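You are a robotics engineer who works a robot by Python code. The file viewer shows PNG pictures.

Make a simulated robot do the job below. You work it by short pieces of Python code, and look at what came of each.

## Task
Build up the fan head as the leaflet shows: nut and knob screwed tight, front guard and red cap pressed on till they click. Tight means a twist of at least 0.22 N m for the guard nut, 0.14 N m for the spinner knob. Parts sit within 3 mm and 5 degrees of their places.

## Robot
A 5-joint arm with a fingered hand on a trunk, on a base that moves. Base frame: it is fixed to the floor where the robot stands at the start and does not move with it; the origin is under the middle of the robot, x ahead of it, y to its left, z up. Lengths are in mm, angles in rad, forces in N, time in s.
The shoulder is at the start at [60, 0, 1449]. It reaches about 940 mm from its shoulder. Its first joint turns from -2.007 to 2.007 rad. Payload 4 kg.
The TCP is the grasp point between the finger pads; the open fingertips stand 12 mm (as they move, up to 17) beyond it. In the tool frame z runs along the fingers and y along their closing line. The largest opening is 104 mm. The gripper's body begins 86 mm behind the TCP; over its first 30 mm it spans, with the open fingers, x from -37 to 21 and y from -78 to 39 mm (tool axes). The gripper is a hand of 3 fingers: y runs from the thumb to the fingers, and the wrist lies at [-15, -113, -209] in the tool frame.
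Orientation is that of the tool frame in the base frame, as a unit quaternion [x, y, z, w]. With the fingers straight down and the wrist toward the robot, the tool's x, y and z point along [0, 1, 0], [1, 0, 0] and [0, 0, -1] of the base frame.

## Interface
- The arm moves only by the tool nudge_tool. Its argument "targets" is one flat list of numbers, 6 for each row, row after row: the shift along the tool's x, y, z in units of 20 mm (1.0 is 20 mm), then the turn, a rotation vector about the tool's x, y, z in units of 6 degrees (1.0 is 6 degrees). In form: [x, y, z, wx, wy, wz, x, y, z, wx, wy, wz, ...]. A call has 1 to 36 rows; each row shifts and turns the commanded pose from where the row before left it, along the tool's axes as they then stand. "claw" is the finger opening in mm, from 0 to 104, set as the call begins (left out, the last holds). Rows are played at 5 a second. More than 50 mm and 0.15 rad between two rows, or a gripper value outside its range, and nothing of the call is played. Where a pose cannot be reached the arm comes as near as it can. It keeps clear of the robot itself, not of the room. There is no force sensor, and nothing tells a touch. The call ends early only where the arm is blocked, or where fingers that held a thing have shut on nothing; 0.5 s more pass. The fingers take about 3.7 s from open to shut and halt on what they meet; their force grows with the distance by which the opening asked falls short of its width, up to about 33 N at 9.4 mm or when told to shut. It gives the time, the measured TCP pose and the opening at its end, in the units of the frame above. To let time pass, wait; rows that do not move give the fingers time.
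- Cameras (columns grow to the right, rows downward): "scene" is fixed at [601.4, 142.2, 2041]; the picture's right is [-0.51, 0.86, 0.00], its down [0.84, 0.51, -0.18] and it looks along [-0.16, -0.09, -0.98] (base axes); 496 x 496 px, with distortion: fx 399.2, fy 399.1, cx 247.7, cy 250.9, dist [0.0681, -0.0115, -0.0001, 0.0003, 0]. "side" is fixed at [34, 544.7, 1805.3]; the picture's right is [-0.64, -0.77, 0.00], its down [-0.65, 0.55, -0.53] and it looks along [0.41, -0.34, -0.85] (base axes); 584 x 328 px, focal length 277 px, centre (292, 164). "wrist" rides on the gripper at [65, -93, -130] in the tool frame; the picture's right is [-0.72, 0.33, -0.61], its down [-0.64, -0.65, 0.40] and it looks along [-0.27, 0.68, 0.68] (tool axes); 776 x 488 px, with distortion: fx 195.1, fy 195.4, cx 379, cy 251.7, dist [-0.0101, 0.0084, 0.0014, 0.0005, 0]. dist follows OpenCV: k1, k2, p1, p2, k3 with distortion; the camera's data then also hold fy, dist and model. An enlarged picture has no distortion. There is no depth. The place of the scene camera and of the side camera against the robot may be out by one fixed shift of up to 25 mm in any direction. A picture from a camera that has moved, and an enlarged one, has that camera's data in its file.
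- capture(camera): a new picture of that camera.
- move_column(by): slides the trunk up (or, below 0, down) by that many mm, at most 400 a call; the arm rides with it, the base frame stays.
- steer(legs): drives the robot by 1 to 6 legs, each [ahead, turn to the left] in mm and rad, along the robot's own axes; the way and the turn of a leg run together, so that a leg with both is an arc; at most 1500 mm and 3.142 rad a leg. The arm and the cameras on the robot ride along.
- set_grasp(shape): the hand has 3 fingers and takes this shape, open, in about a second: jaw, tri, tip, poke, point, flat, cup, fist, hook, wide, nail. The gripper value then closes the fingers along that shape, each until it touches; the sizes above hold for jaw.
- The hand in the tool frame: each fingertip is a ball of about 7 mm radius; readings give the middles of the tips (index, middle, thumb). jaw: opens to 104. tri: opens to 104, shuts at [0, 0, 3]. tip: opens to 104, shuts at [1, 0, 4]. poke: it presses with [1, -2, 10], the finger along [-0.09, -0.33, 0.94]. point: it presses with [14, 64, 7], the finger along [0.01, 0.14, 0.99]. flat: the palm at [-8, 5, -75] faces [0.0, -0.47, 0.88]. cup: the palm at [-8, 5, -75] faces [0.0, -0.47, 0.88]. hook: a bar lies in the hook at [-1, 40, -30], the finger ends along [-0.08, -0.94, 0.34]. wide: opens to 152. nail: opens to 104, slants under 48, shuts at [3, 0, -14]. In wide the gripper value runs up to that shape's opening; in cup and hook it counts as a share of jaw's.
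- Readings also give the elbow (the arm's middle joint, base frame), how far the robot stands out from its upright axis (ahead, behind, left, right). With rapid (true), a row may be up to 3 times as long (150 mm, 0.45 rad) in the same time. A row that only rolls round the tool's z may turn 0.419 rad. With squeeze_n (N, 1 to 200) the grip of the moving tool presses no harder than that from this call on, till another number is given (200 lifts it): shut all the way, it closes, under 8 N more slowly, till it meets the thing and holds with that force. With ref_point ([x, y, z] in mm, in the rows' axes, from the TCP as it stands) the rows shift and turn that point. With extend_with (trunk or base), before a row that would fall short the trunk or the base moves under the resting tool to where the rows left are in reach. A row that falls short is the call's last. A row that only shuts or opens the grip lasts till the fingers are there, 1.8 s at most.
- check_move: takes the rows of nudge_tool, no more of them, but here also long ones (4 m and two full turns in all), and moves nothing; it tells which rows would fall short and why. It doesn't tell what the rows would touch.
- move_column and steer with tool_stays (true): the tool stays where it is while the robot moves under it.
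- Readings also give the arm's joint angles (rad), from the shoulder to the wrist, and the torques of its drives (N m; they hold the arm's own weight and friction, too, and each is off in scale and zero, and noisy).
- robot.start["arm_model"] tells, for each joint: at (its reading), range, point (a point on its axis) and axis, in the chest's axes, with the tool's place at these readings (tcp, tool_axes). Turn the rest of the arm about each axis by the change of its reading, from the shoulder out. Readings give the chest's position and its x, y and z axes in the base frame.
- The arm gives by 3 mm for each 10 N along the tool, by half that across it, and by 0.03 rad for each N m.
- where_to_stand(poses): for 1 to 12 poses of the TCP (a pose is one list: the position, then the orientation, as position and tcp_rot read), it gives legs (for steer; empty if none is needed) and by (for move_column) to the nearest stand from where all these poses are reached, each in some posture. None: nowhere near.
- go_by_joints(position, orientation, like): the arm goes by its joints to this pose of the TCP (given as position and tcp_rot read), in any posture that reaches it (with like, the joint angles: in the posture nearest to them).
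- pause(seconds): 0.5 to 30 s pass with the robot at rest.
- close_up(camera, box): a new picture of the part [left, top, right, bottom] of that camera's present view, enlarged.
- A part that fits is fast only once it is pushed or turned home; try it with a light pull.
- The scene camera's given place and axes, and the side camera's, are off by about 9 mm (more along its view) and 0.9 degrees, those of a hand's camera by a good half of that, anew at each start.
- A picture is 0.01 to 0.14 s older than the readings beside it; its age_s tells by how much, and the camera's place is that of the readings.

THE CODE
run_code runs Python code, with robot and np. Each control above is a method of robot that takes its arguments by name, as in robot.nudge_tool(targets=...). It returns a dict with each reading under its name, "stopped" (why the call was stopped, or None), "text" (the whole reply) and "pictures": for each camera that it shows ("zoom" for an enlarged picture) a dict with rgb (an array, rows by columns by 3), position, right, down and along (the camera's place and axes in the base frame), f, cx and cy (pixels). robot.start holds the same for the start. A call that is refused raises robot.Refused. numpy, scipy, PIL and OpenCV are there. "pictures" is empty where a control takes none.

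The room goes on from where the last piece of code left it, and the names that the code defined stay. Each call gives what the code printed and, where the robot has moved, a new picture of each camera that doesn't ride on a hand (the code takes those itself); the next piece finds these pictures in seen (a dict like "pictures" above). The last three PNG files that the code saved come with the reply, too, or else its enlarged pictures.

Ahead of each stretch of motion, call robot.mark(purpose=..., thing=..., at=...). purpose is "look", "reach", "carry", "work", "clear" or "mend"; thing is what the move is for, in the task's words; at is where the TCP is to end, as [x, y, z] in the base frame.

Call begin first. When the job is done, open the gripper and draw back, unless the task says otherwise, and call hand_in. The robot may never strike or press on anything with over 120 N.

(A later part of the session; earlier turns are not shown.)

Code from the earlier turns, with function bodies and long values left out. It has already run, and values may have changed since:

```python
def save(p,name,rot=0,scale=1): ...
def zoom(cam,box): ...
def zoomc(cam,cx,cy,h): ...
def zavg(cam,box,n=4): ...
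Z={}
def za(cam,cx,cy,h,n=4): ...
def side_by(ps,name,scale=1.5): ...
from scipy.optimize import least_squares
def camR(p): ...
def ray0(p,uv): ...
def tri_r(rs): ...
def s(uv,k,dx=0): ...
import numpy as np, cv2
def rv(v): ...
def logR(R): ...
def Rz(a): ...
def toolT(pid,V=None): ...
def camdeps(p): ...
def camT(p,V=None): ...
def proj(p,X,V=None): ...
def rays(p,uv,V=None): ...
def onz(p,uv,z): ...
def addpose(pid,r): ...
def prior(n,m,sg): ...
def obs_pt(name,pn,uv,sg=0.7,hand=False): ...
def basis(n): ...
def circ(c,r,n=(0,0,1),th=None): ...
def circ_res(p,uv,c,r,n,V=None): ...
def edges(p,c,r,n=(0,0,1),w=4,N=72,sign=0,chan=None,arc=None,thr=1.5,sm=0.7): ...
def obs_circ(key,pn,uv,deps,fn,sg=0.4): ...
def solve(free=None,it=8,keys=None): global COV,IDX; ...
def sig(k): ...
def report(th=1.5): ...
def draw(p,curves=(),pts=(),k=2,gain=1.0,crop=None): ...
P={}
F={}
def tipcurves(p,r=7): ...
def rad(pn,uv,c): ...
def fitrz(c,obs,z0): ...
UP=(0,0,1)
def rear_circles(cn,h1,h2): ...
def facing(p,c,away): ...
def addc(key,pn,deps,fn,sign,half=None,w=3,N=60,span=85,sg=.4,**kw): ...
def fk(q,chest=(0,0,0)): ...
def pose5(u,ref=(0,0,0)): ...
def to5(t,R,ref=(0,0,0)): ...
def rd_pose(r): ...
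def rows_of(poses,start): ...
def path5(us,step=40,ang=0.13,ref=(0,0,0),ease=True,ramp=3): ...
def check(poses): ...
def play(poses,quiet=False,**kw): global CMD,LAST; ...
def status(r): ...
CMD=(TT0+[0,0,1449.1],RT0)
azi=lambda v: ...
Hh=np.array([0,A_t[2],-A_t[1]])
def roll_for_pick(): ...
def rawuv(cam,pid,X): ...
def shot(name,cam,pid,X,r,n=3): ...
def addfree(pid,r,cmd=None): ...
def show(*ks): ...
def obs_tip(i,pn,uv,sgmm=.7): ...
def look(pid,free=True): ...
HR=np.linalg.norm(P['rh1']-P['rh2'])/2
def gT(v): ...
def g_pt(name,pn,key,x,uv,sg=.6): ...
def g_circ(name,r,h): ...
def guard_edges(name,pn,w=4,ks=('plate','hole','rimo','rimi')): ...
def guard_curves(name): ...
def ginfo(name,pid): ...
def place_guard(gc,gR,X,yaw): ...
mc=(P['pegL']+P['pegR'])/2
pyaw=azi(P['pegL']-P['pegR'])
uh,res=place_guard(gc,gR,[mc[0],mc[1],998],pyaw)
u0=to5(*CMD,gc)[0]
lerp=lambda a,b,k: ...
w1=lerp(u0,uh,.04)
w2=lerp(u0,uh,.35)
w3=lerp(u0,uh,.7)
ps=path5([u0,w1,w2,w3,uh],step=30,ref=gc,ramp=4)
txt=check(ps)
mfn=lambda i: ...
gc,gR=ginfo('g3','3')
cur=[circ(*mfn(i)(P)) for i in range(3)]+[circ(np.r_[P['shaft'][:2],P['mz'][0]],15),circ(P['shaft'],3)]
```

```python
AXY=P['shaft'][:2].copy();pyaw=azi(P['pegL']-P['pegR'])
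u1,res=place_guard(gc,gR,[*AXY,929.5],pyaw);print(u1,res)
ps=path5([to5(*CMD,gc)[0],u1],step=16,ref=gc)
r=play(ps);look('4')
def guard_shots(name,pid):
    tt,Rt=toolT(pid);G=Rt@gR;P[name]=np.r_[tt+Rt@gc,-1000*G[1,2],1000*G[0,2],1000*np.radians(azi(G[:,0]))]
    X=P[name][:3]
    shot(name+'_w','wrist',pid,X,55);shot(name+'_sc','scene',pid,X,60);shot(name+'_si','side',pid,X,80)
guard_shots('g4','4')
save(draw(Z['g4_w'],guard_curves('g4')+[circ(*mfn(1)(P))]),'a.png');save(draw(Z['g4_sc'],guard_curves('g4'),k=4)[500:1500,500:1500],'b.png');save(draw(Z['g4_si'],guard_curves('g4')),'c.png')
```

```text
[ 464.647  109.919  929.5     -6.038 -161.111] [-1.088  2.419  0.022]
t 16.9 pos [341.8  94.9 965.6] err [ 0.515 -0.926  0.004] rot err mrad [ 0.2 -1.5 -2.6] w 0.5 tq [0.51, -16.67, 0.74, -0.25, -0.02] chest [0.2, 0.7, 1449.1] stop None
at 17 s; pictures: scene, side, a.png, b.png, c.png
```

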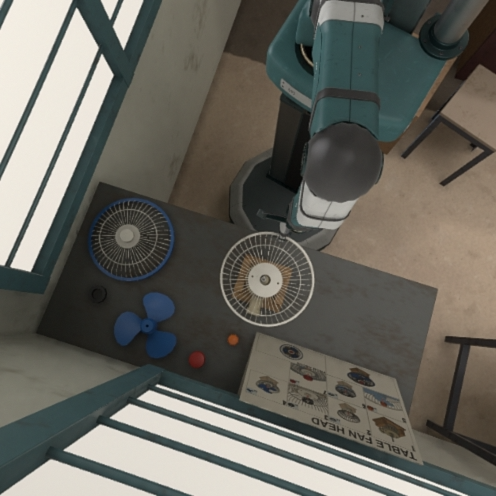

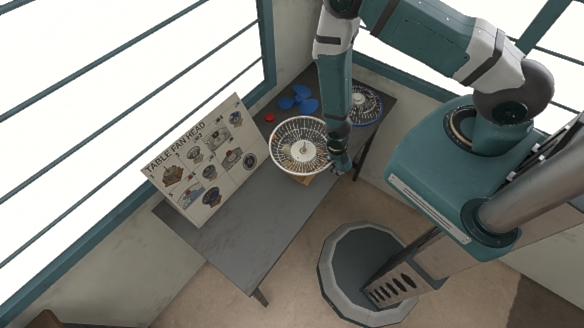

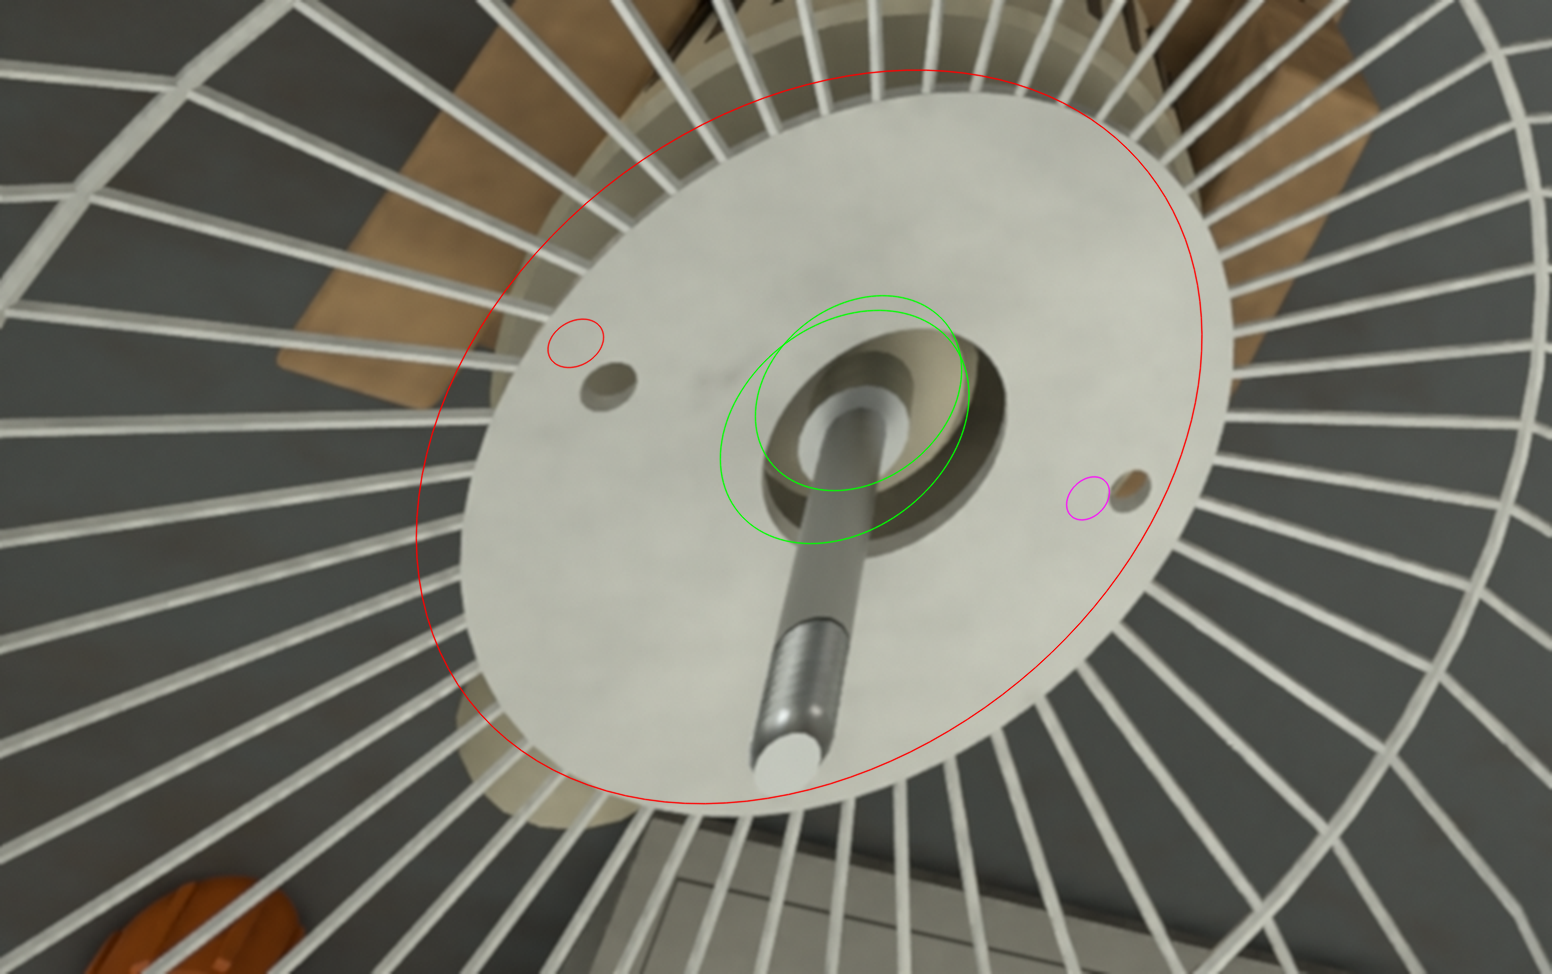

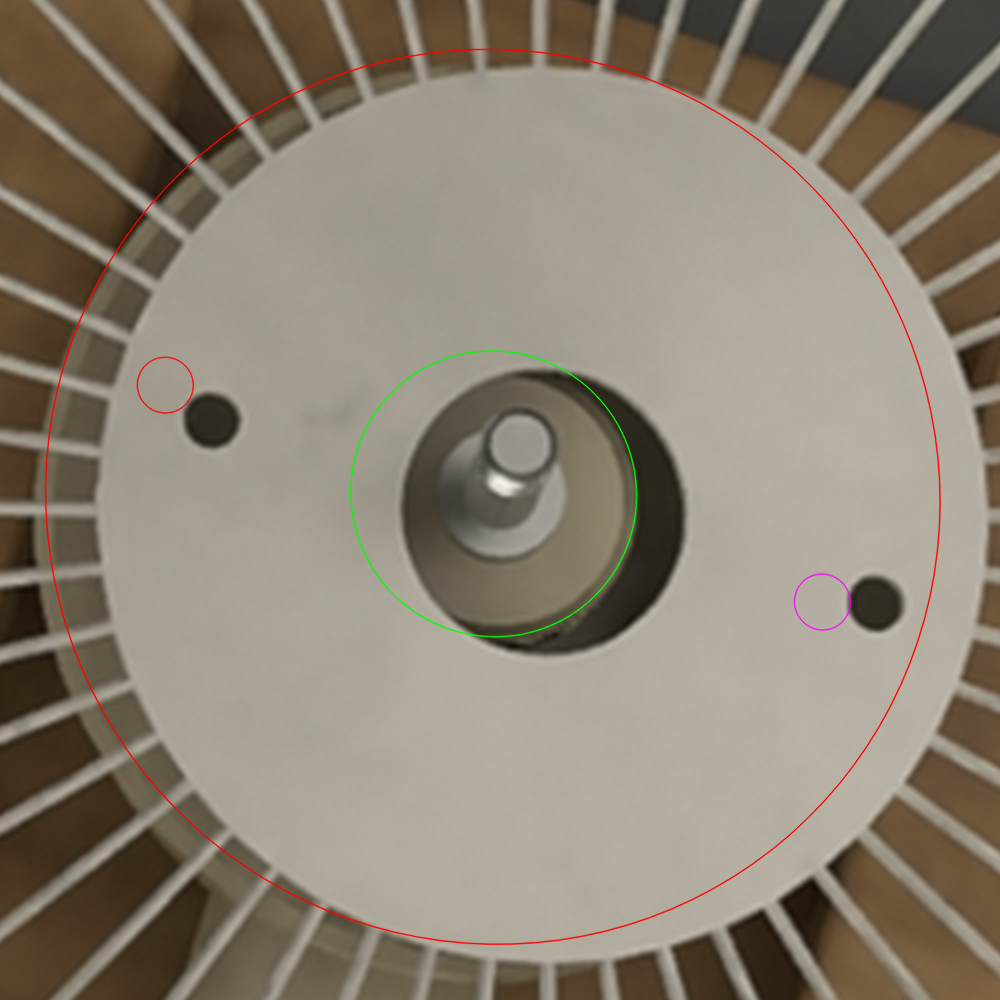

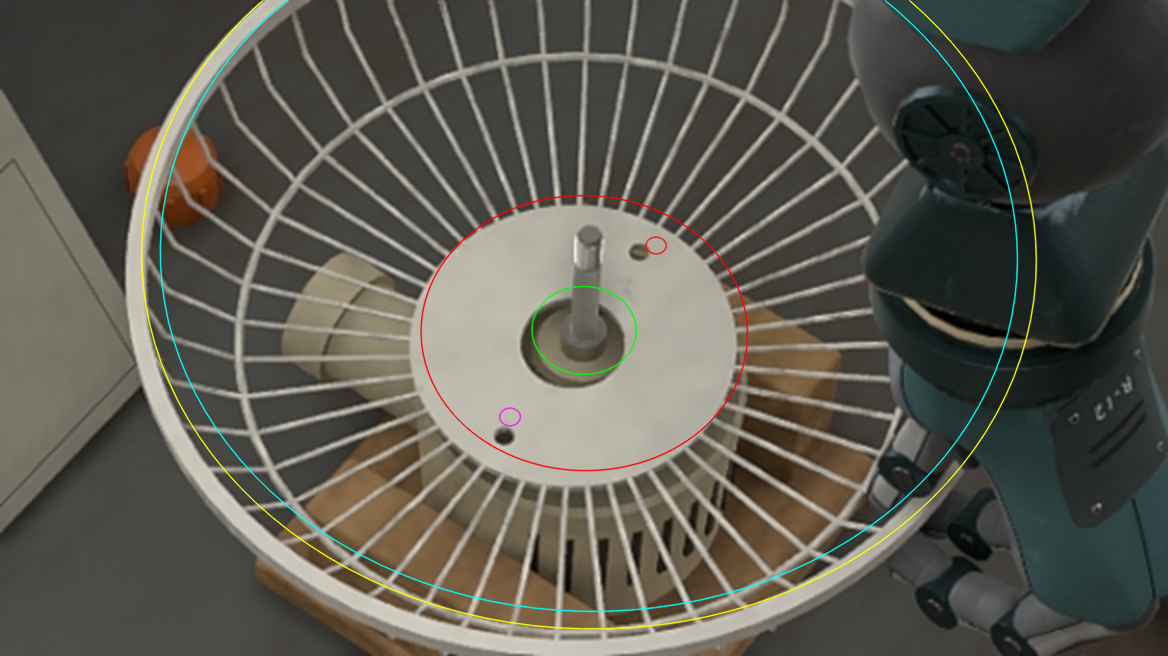

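```python
print(LAST['fingertips'])
def guard_fit(name,pid,picks=()):
    for suf,a,b in picks:
        g_pt(name,name+suf,'h1',[-HR,0,0],a);g_pt(name,name+suf,'h2',[HR,0,0],b)
    solve([name,'pose:'+pid])
    for w_ in (4,2.5):
        for suf in ['_w','_si','_sc']: guard_edges(name,name+suf,w_,('plate','hole','rimo') if suf!='_w' else ('plate','hole'))
        solve([name,'pose:'+pid])
    print('off',P[name][:2]-P['shaft'][:2],'yaw off',np.degrees(P[name][5]/1000)-pyaw)
    return ginfo(name,pid)
obs_pt('shaft','g4_w',s((787.5,763),2),.8)
gc,gR=guard_fit('g4','4',[('_w',s((608.5,387),2),s((1130,491.5),2)),('_sc',s((712,920),4),s((1376,1104),4)),('_si',s((640,251.5),2),s((504.5,435.5),2))])
print(P['pose:4']);report()
```

```text
[[5.2, 3.3, 4.6], [-10.6, 5.3, 3.5], [-0.8, -8.6, 2.5]]
off [-0.854  4.991] yaw off 3.135183344609999
centre [463.793 114.91  929.332] normal [-0.031  0.08   0.996] tilt 4.902058032704257 yaw 106.23565604204899 | in hand: c [-10.705 -87.092  94.674] tilt along h 7.036093558496576 along x -2.7623285586939197
[-0.385  0.123 -0.342  0.144  0.784 -0.081]
  circ:g3rimo:g3_si 1.06
  circ:mtop:w0a 1.09
at 17 s; pictures: none, as the robot has not moved
```

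```python
u0=to5(*CMD,gc)[0]
u1,res=place_guard(gc,gR,[*AXY,927.5],pyaw);print(u0,u1,res)
u2=u1.copy();u2[2]=920.5
ps=[pose5(u,gc) for u in [lerp(u0,u1,.5),u1,lerp(u1,u2,.15),lerp(u1,u2,.4),lerp(u1,u2,.7),u2]]
r=play(ps);print(r['fingertips']);look('5',False)
guard_shots('g5','5')
save(draw(Z['g5_w'],guard_curves('g5')+[circ(*mfn(1)(P))]),'a.png');save(draw(Z['g5_sc'],guard_curves('g5'),k=4)[500:1500,500:1500],'b.png')
```

```text
[ 463.586  116.025  929.578   -6.038 -161.111] [ 464.647  109.919  927.5     -5.393 -157.36 ] [-2.228  4.766  0.038]
t 18.4 pos [340.8  96.8 954.2] err [-0.154  0.141 -0.749] rot err mrad [-0.2  1.9 -1.4] w 0.5 tq [-0.25, -16.5, 0.33, -0.38, -0.02] chest [0.1, 0.6, 1449.1] stop None
[[5.2, 3.3, 4.6], [-10.6, 5.3, 3.5], [0.1, -9.0, 1.5]]
at 18 s; pictures: scene, side, a.png, b.png
```

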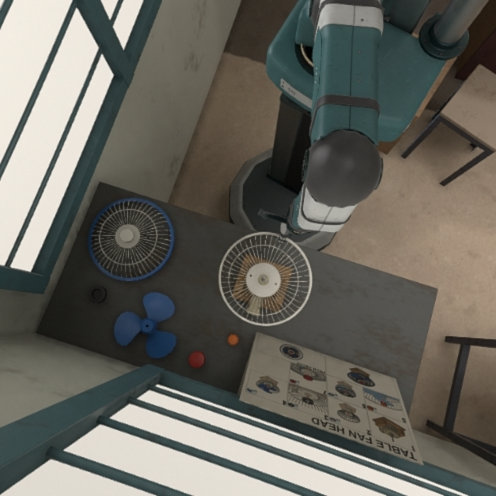

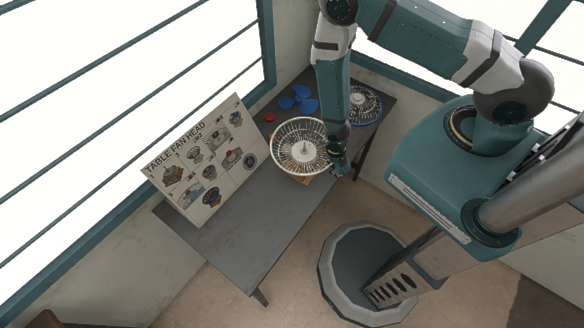

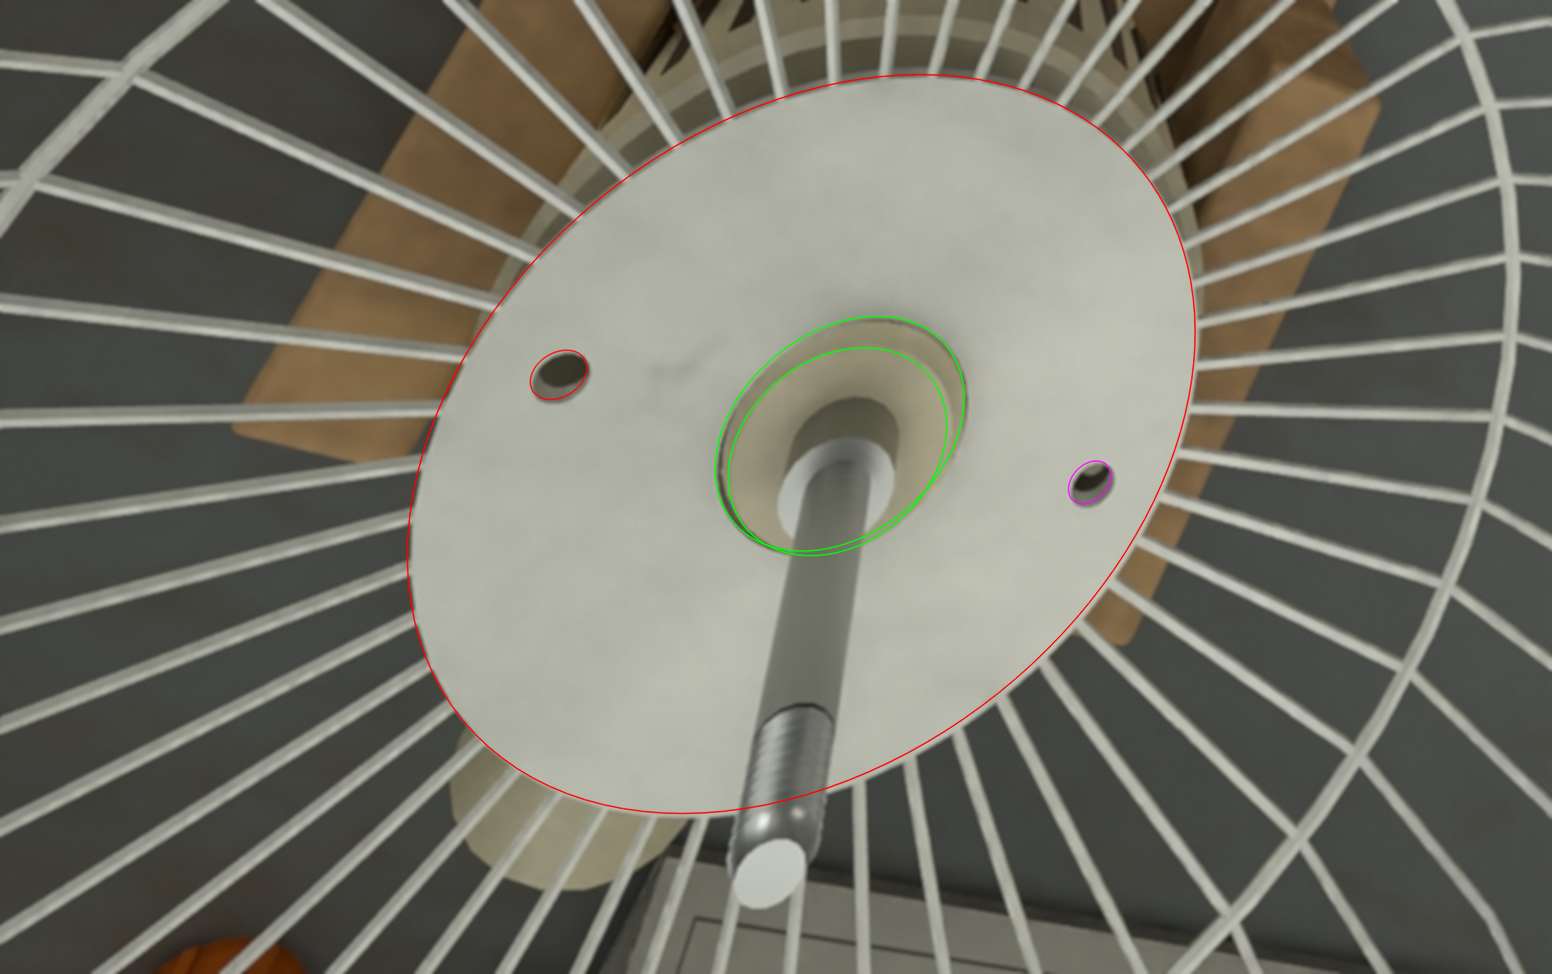

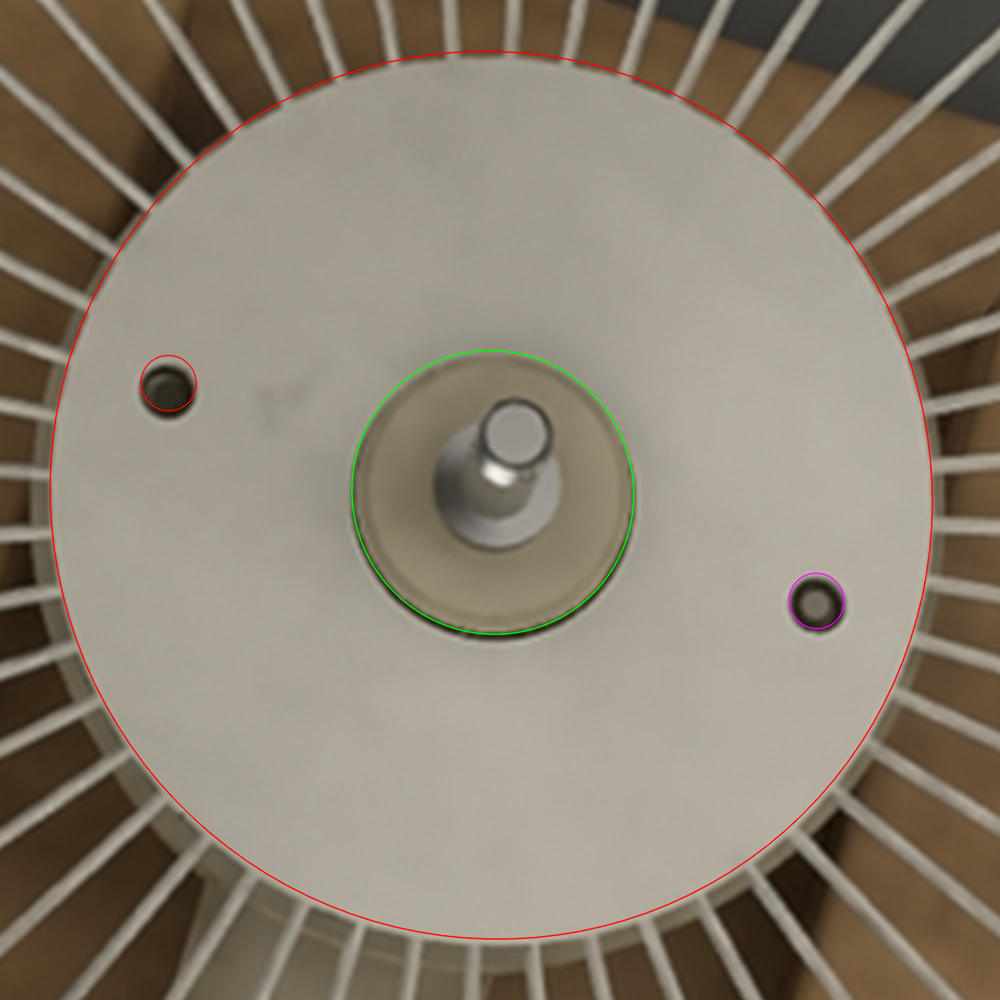

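```python
obs_pt('shaft','g5_w',s((770,874),2),.8)
u3=u2.copy();u3[2]=912.5
ps=[pose5(lerp(u2,u3,k),gc) for k in (.25,.5,.75,1)]
r=play(ps);print(r['fingertips']);look('6',False)
guard_shots('g6','6')
prior('g6',P['g6'],[3,3,3,100,100,10]);guard_fit('g6','6')
save(draw(Z['g6_w'],guard_curves('g6')+[circ(*mfn(1)(P))]),'a.png');save(draw(Z['g6_sc'],guard_curves('g6'),k=4)[500:1500,500:1500],'b.png');save(draw(Z['g6_si'],guard_curves('g6')),'c.png')
```

```text
t 19.7 pos [340.4  96.  947.2] err [-0.554 -0.659  0.251] rot err mrad [-1.9  0.1 -0.4] w 0.6 tq [0.74, -15.57, 0.29, -0.26, -0.09] chest [0.0, 0.8, 1449.1] stop None
[[5.2, 3.3, 4.6], [-12.0, 5.1, 1.7], [0.1, -9.0, 1.5]]
off [-0.241  0.453] yaw off -0.01608369517107633
centre [464.406 110.371 914.414] normal [-0.051  0.059  0.997] tilt 4.45871295192 yaw 103.0311363043926 | in hand: c [-11.071 -88.059  93.431] tilt along h 7.724076388388777 along x -1.249347605382194
at 20 s; pictures: scene, side, a.png, b.png, c.png
```

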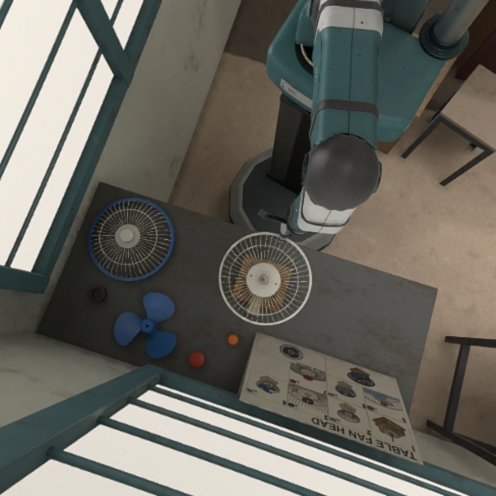

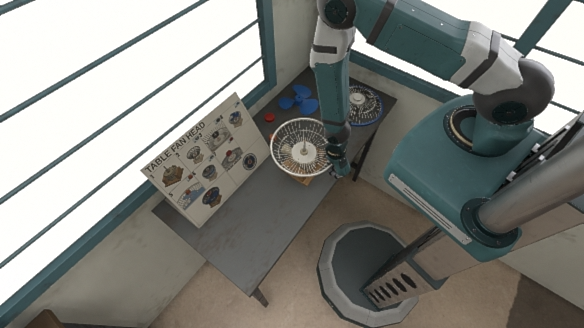

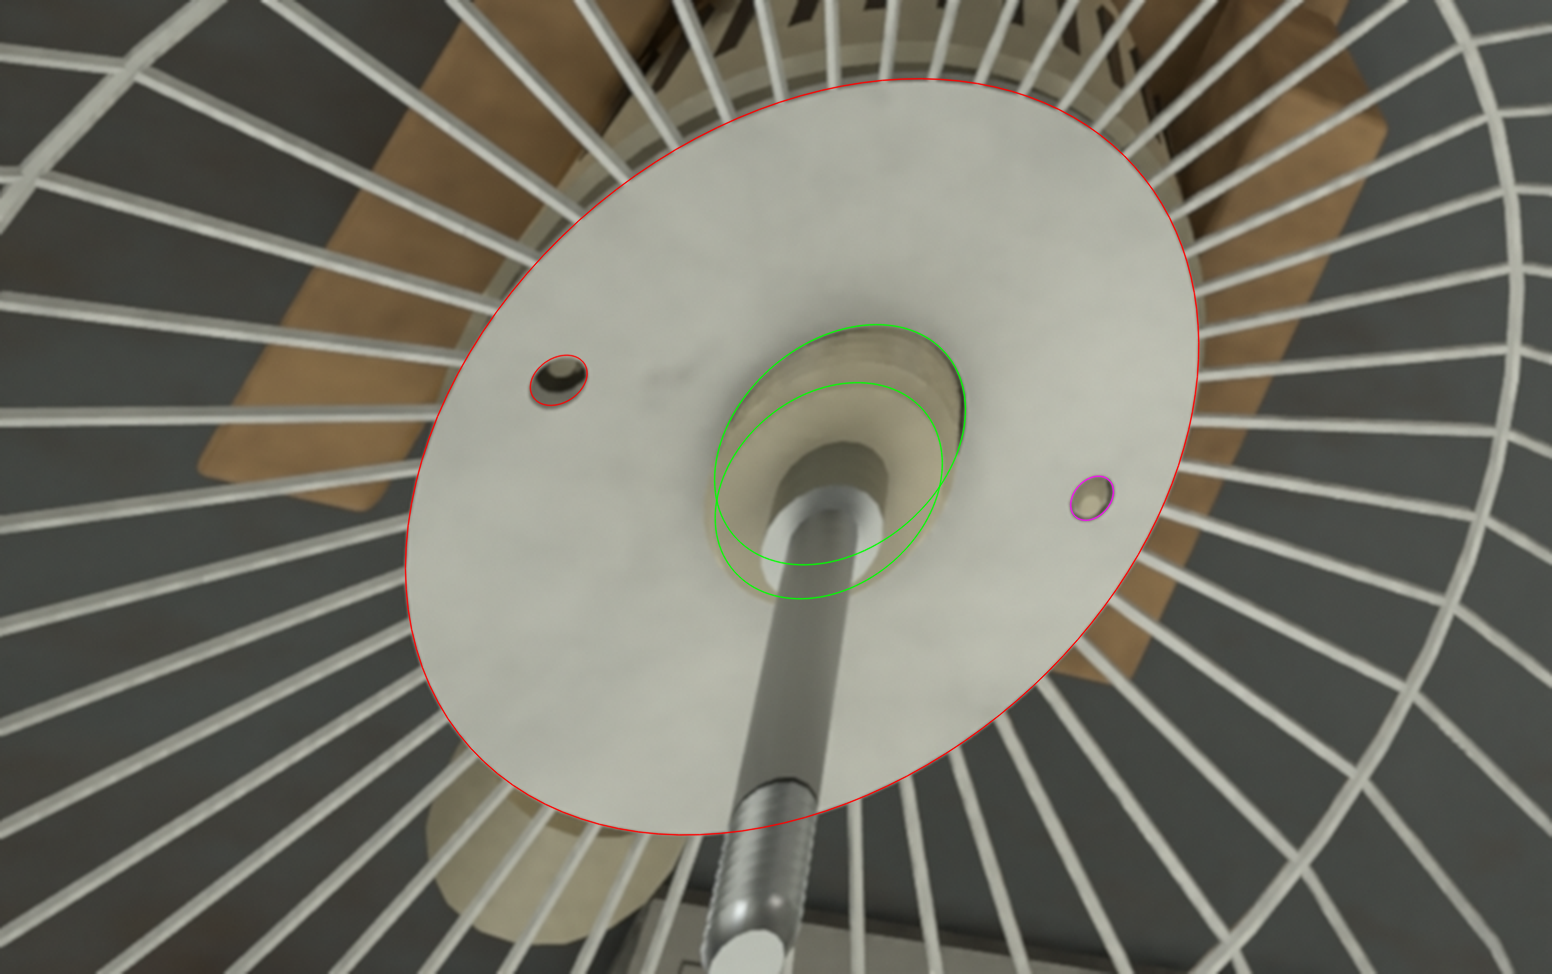

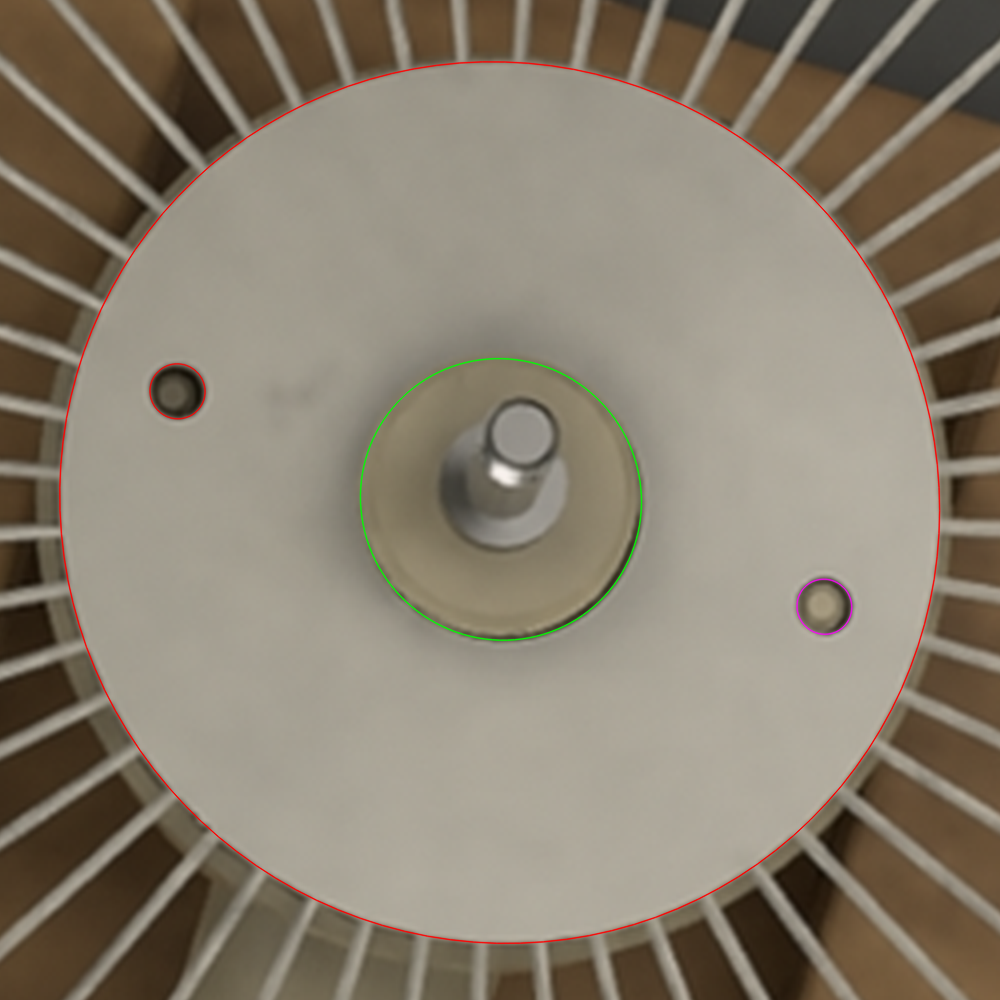

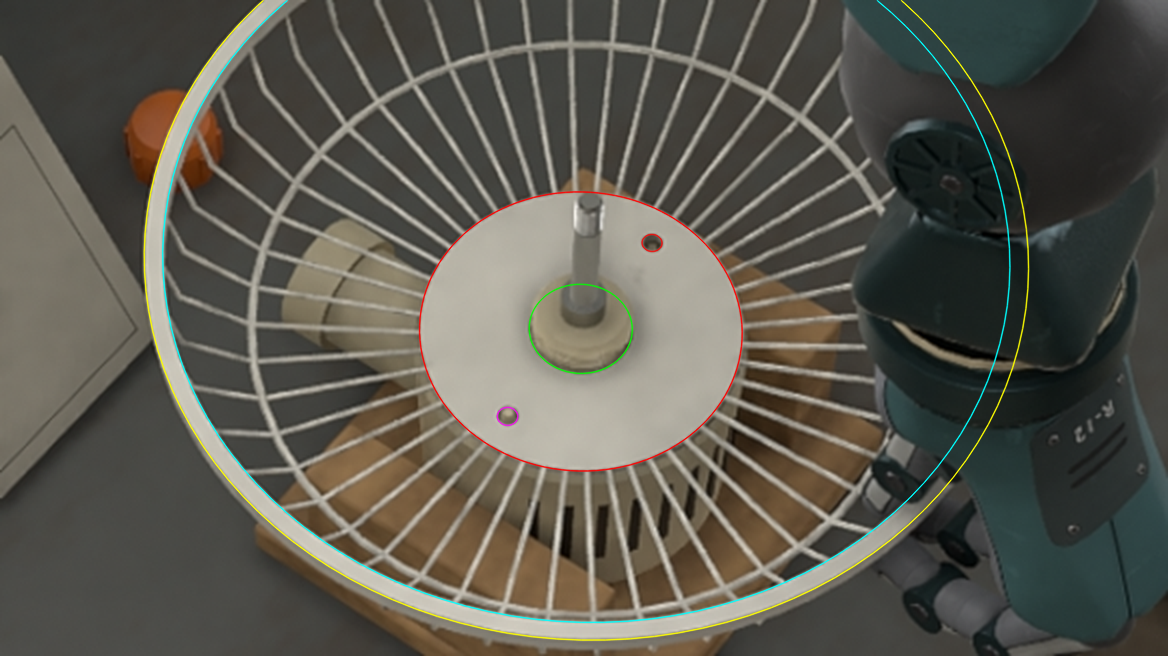

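```python
robot.mark(purpose='clear',thing='rear guard',at=[float(x) for x in CMD[0]+[0,0,70]])
r=play([CMD],claw=44);look('7')
guard_shots('g7','7');P['g7']=np.r_[AXY,910.6,0,0,np.radians(pyaw)*1000]
prior('g7',P['g7'],[3,3,3,100,100,10]);guard_fit('g7','7')
save(draw(Z['g7_w'],guard_curves('g7')+[circ(*mfn(1)(P))]),'a.png');save(draw(Z['g7_si'],guard_curves('g7')),'c.png')
```

```text
t 20.8 pos [340.4  96.  946.9] err [-0.554 -0.659 -0.049] rot err mrad [-1.9  0.1 -0.4] w 44.2 tq [0.69, -15.42, 1.23, -0.01, -0.04] chest [0.0, 0.7, 1449.1] stop None
off [-0.217  0.257] yaw off 0.0
centre [464.43  110.175 910.727] normal [-0.002 -0.     1.   ] tilt 0.13404341460247673 yaw 103.11888267708261 | in hand: c [-11.116 -86.29   96.188] tilt along h 5.087865285988798 along x 2.165975786753743
at 21 s; pictures: scene, side, a.png, c.png
```

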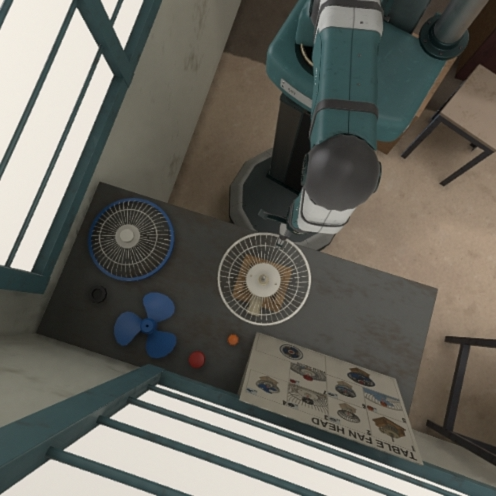

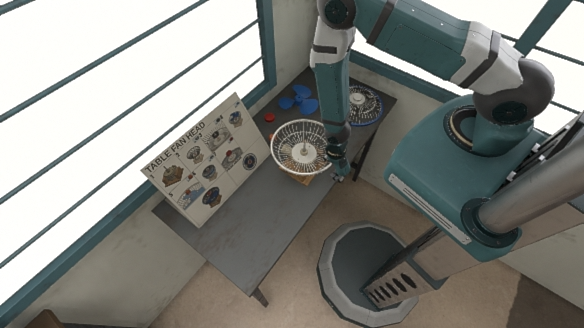

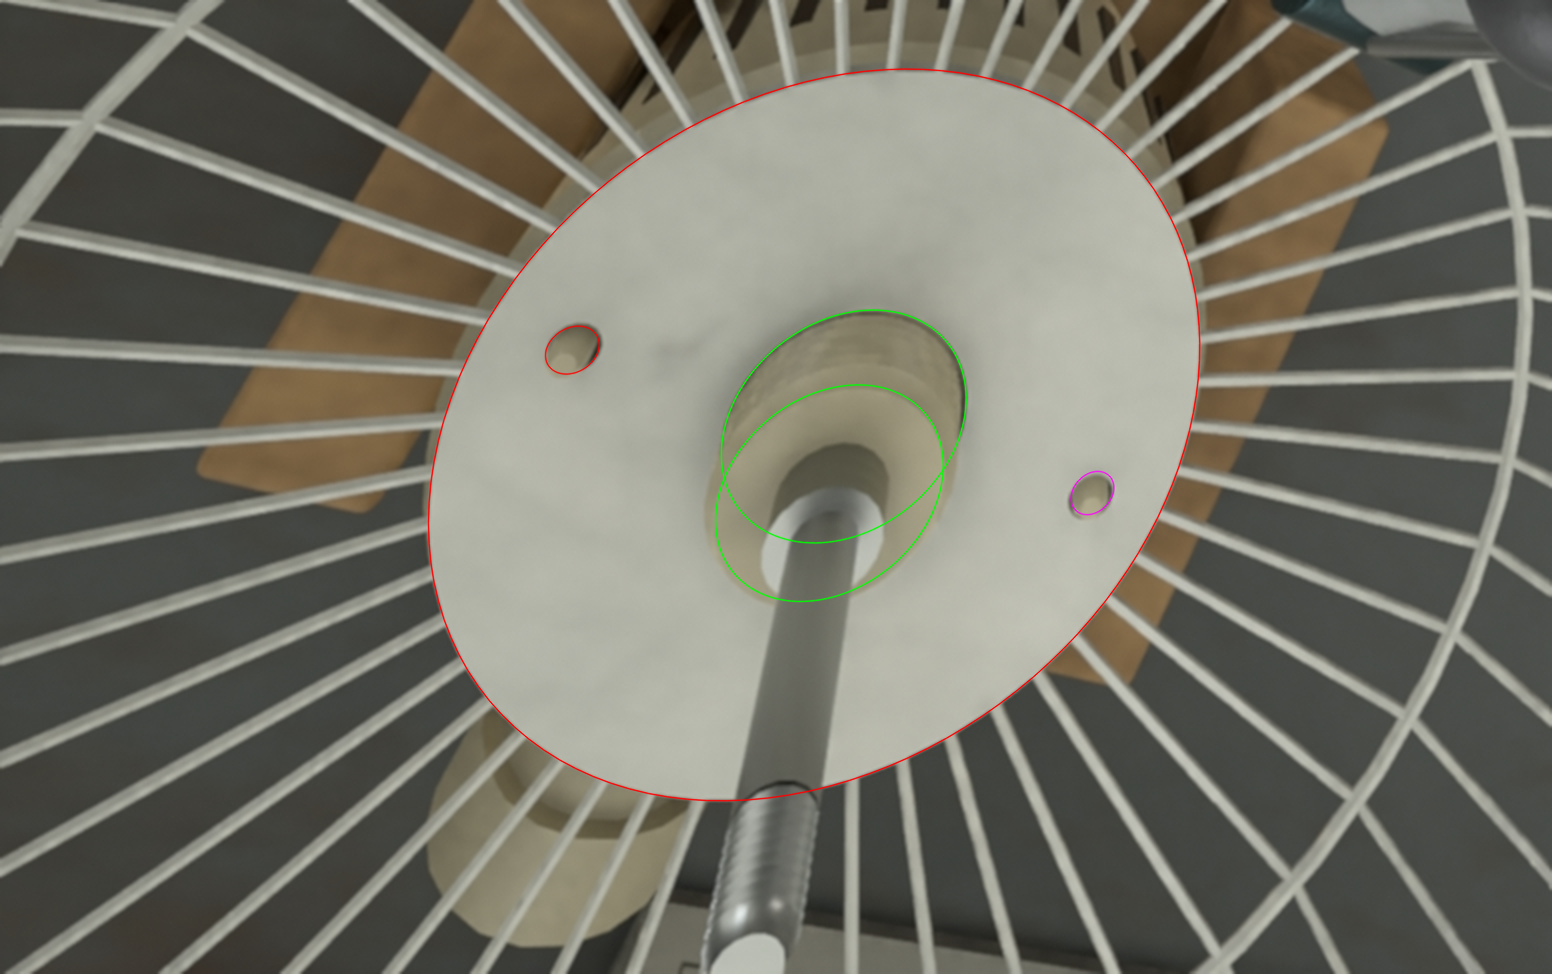

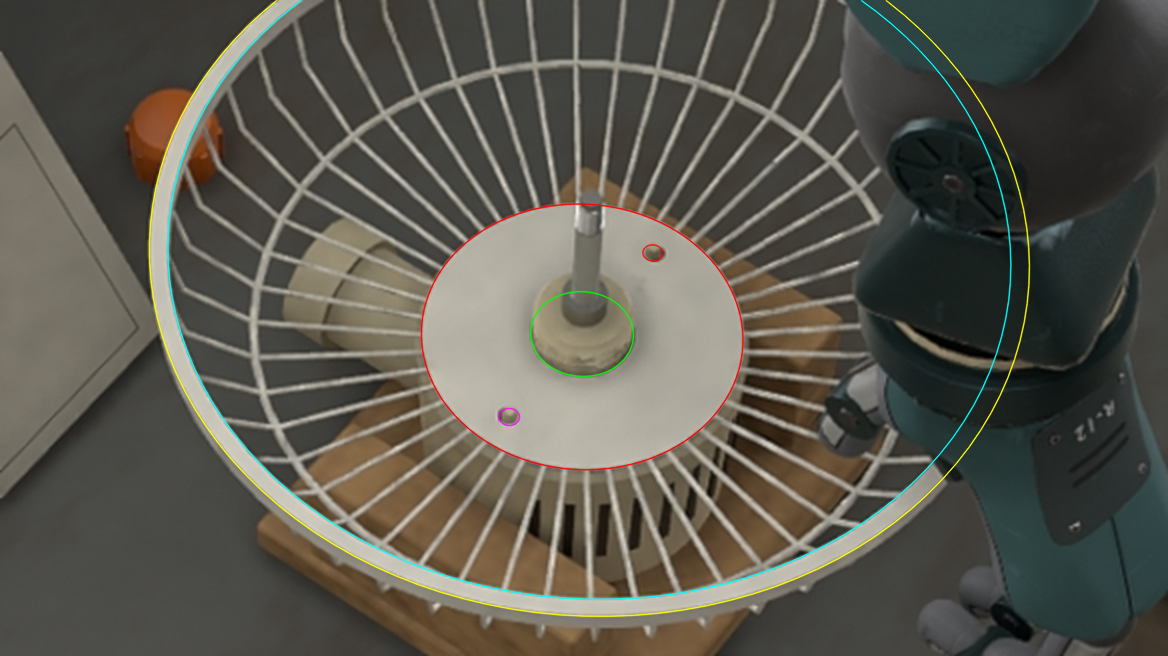

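```python
u0=to5(*CMD)[0];n=P['ntop'];print(u0,n)
REF=np.array([-1.5,0,3.5])
tn,Rn=pose5([n[0],n[1],n[2]+45+190,37.003,0],REF)
ps=path5([u0,u0+[0,0,45,0,0],u0+[5,-15,95,3,8],[450,-100,1075,15,-95],[640,-240,1078,30,-30],[*tn,37.003,0]],step=45,ang=.145,ramp=3)
txt=check(ps);print(len(ps),txt)
if 'fall short' not in txt:
    robot.mark(purpose='reach',thing='guard nut',at=[float(n[0]),float(n[1]),float(n[2]-2)])
    r=play(ps,claw=68);look('8')
    shot('h8_sc','scene','8',CMD[0]+[-40,15,70],110);shot('h8_si','side','8',CMD[0]+[-40,15,70],110)
    shot('n8_w','wrist','8',n,45);shot('b8_w','wrist','8',P['btop'],60);shot('f8_w','wrist','8',P['ftop'],50)
    r=robot.move_column(by=-190);LAST=r;CMD=(CMD[0]-[0,0,190],CMD[1]);status(r);look('9')
    shot('n9_w','wrist','9',n+[0,0,10],55)
    save(draw(Z['n9_w'],[circ(n,25),circ(n,15.5)]+tipcurves(Z['n9_w']),gain=2),'a.png')
    side_by([draw(Z[k],tipcurves(Z[k]),gain=1.5) for k in ['h8_sc','h8_si']],'b.png',scale=.9)
    side_by([draw(Z['b8_w'],[circ(P['btop'],4.3)],k=1.25,gain=1.5),draw(Z['n8_w'],[circ(n,25),circ(n,15.5)],k=1.25,gain=2)],'c.png',scale=1)
```

```text
[ 340.954   96.659  946.949   -5.393 -157.36 ] [ 748.434 -296.465  831.863]
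29 every row is in reach
fingertips at the last pose, as now bent (base frame): [[778.0, -302.0, 1066.0], [771.0, -317.0, 1066.0], [721.0, -282.0, 1067.0]]
t 27.0 pos [ 748.8 -294.6 1068.2] err [-0.252  0.499 -2.163] rot err mrad [1.7 1.1 0.1] w 65.9 tq [0.53, -24.21, -6.67, -0.82, -0.05] chest [0.0, 0.4, 1449.1] stop None
t 30.0 pos [ 748.  -296.   880.1] err [-1.052 -0.901 -0.263] rot err mrad [ 1.1 -1.7  1.8] w 65.9 tq [0.42, -23.6, -7.7, -0.76, -0.01] chest [0.5, 0.1, 1261.1] stop None
at 30 s; pictures: scene, side, a.png, b.png, c.png
```

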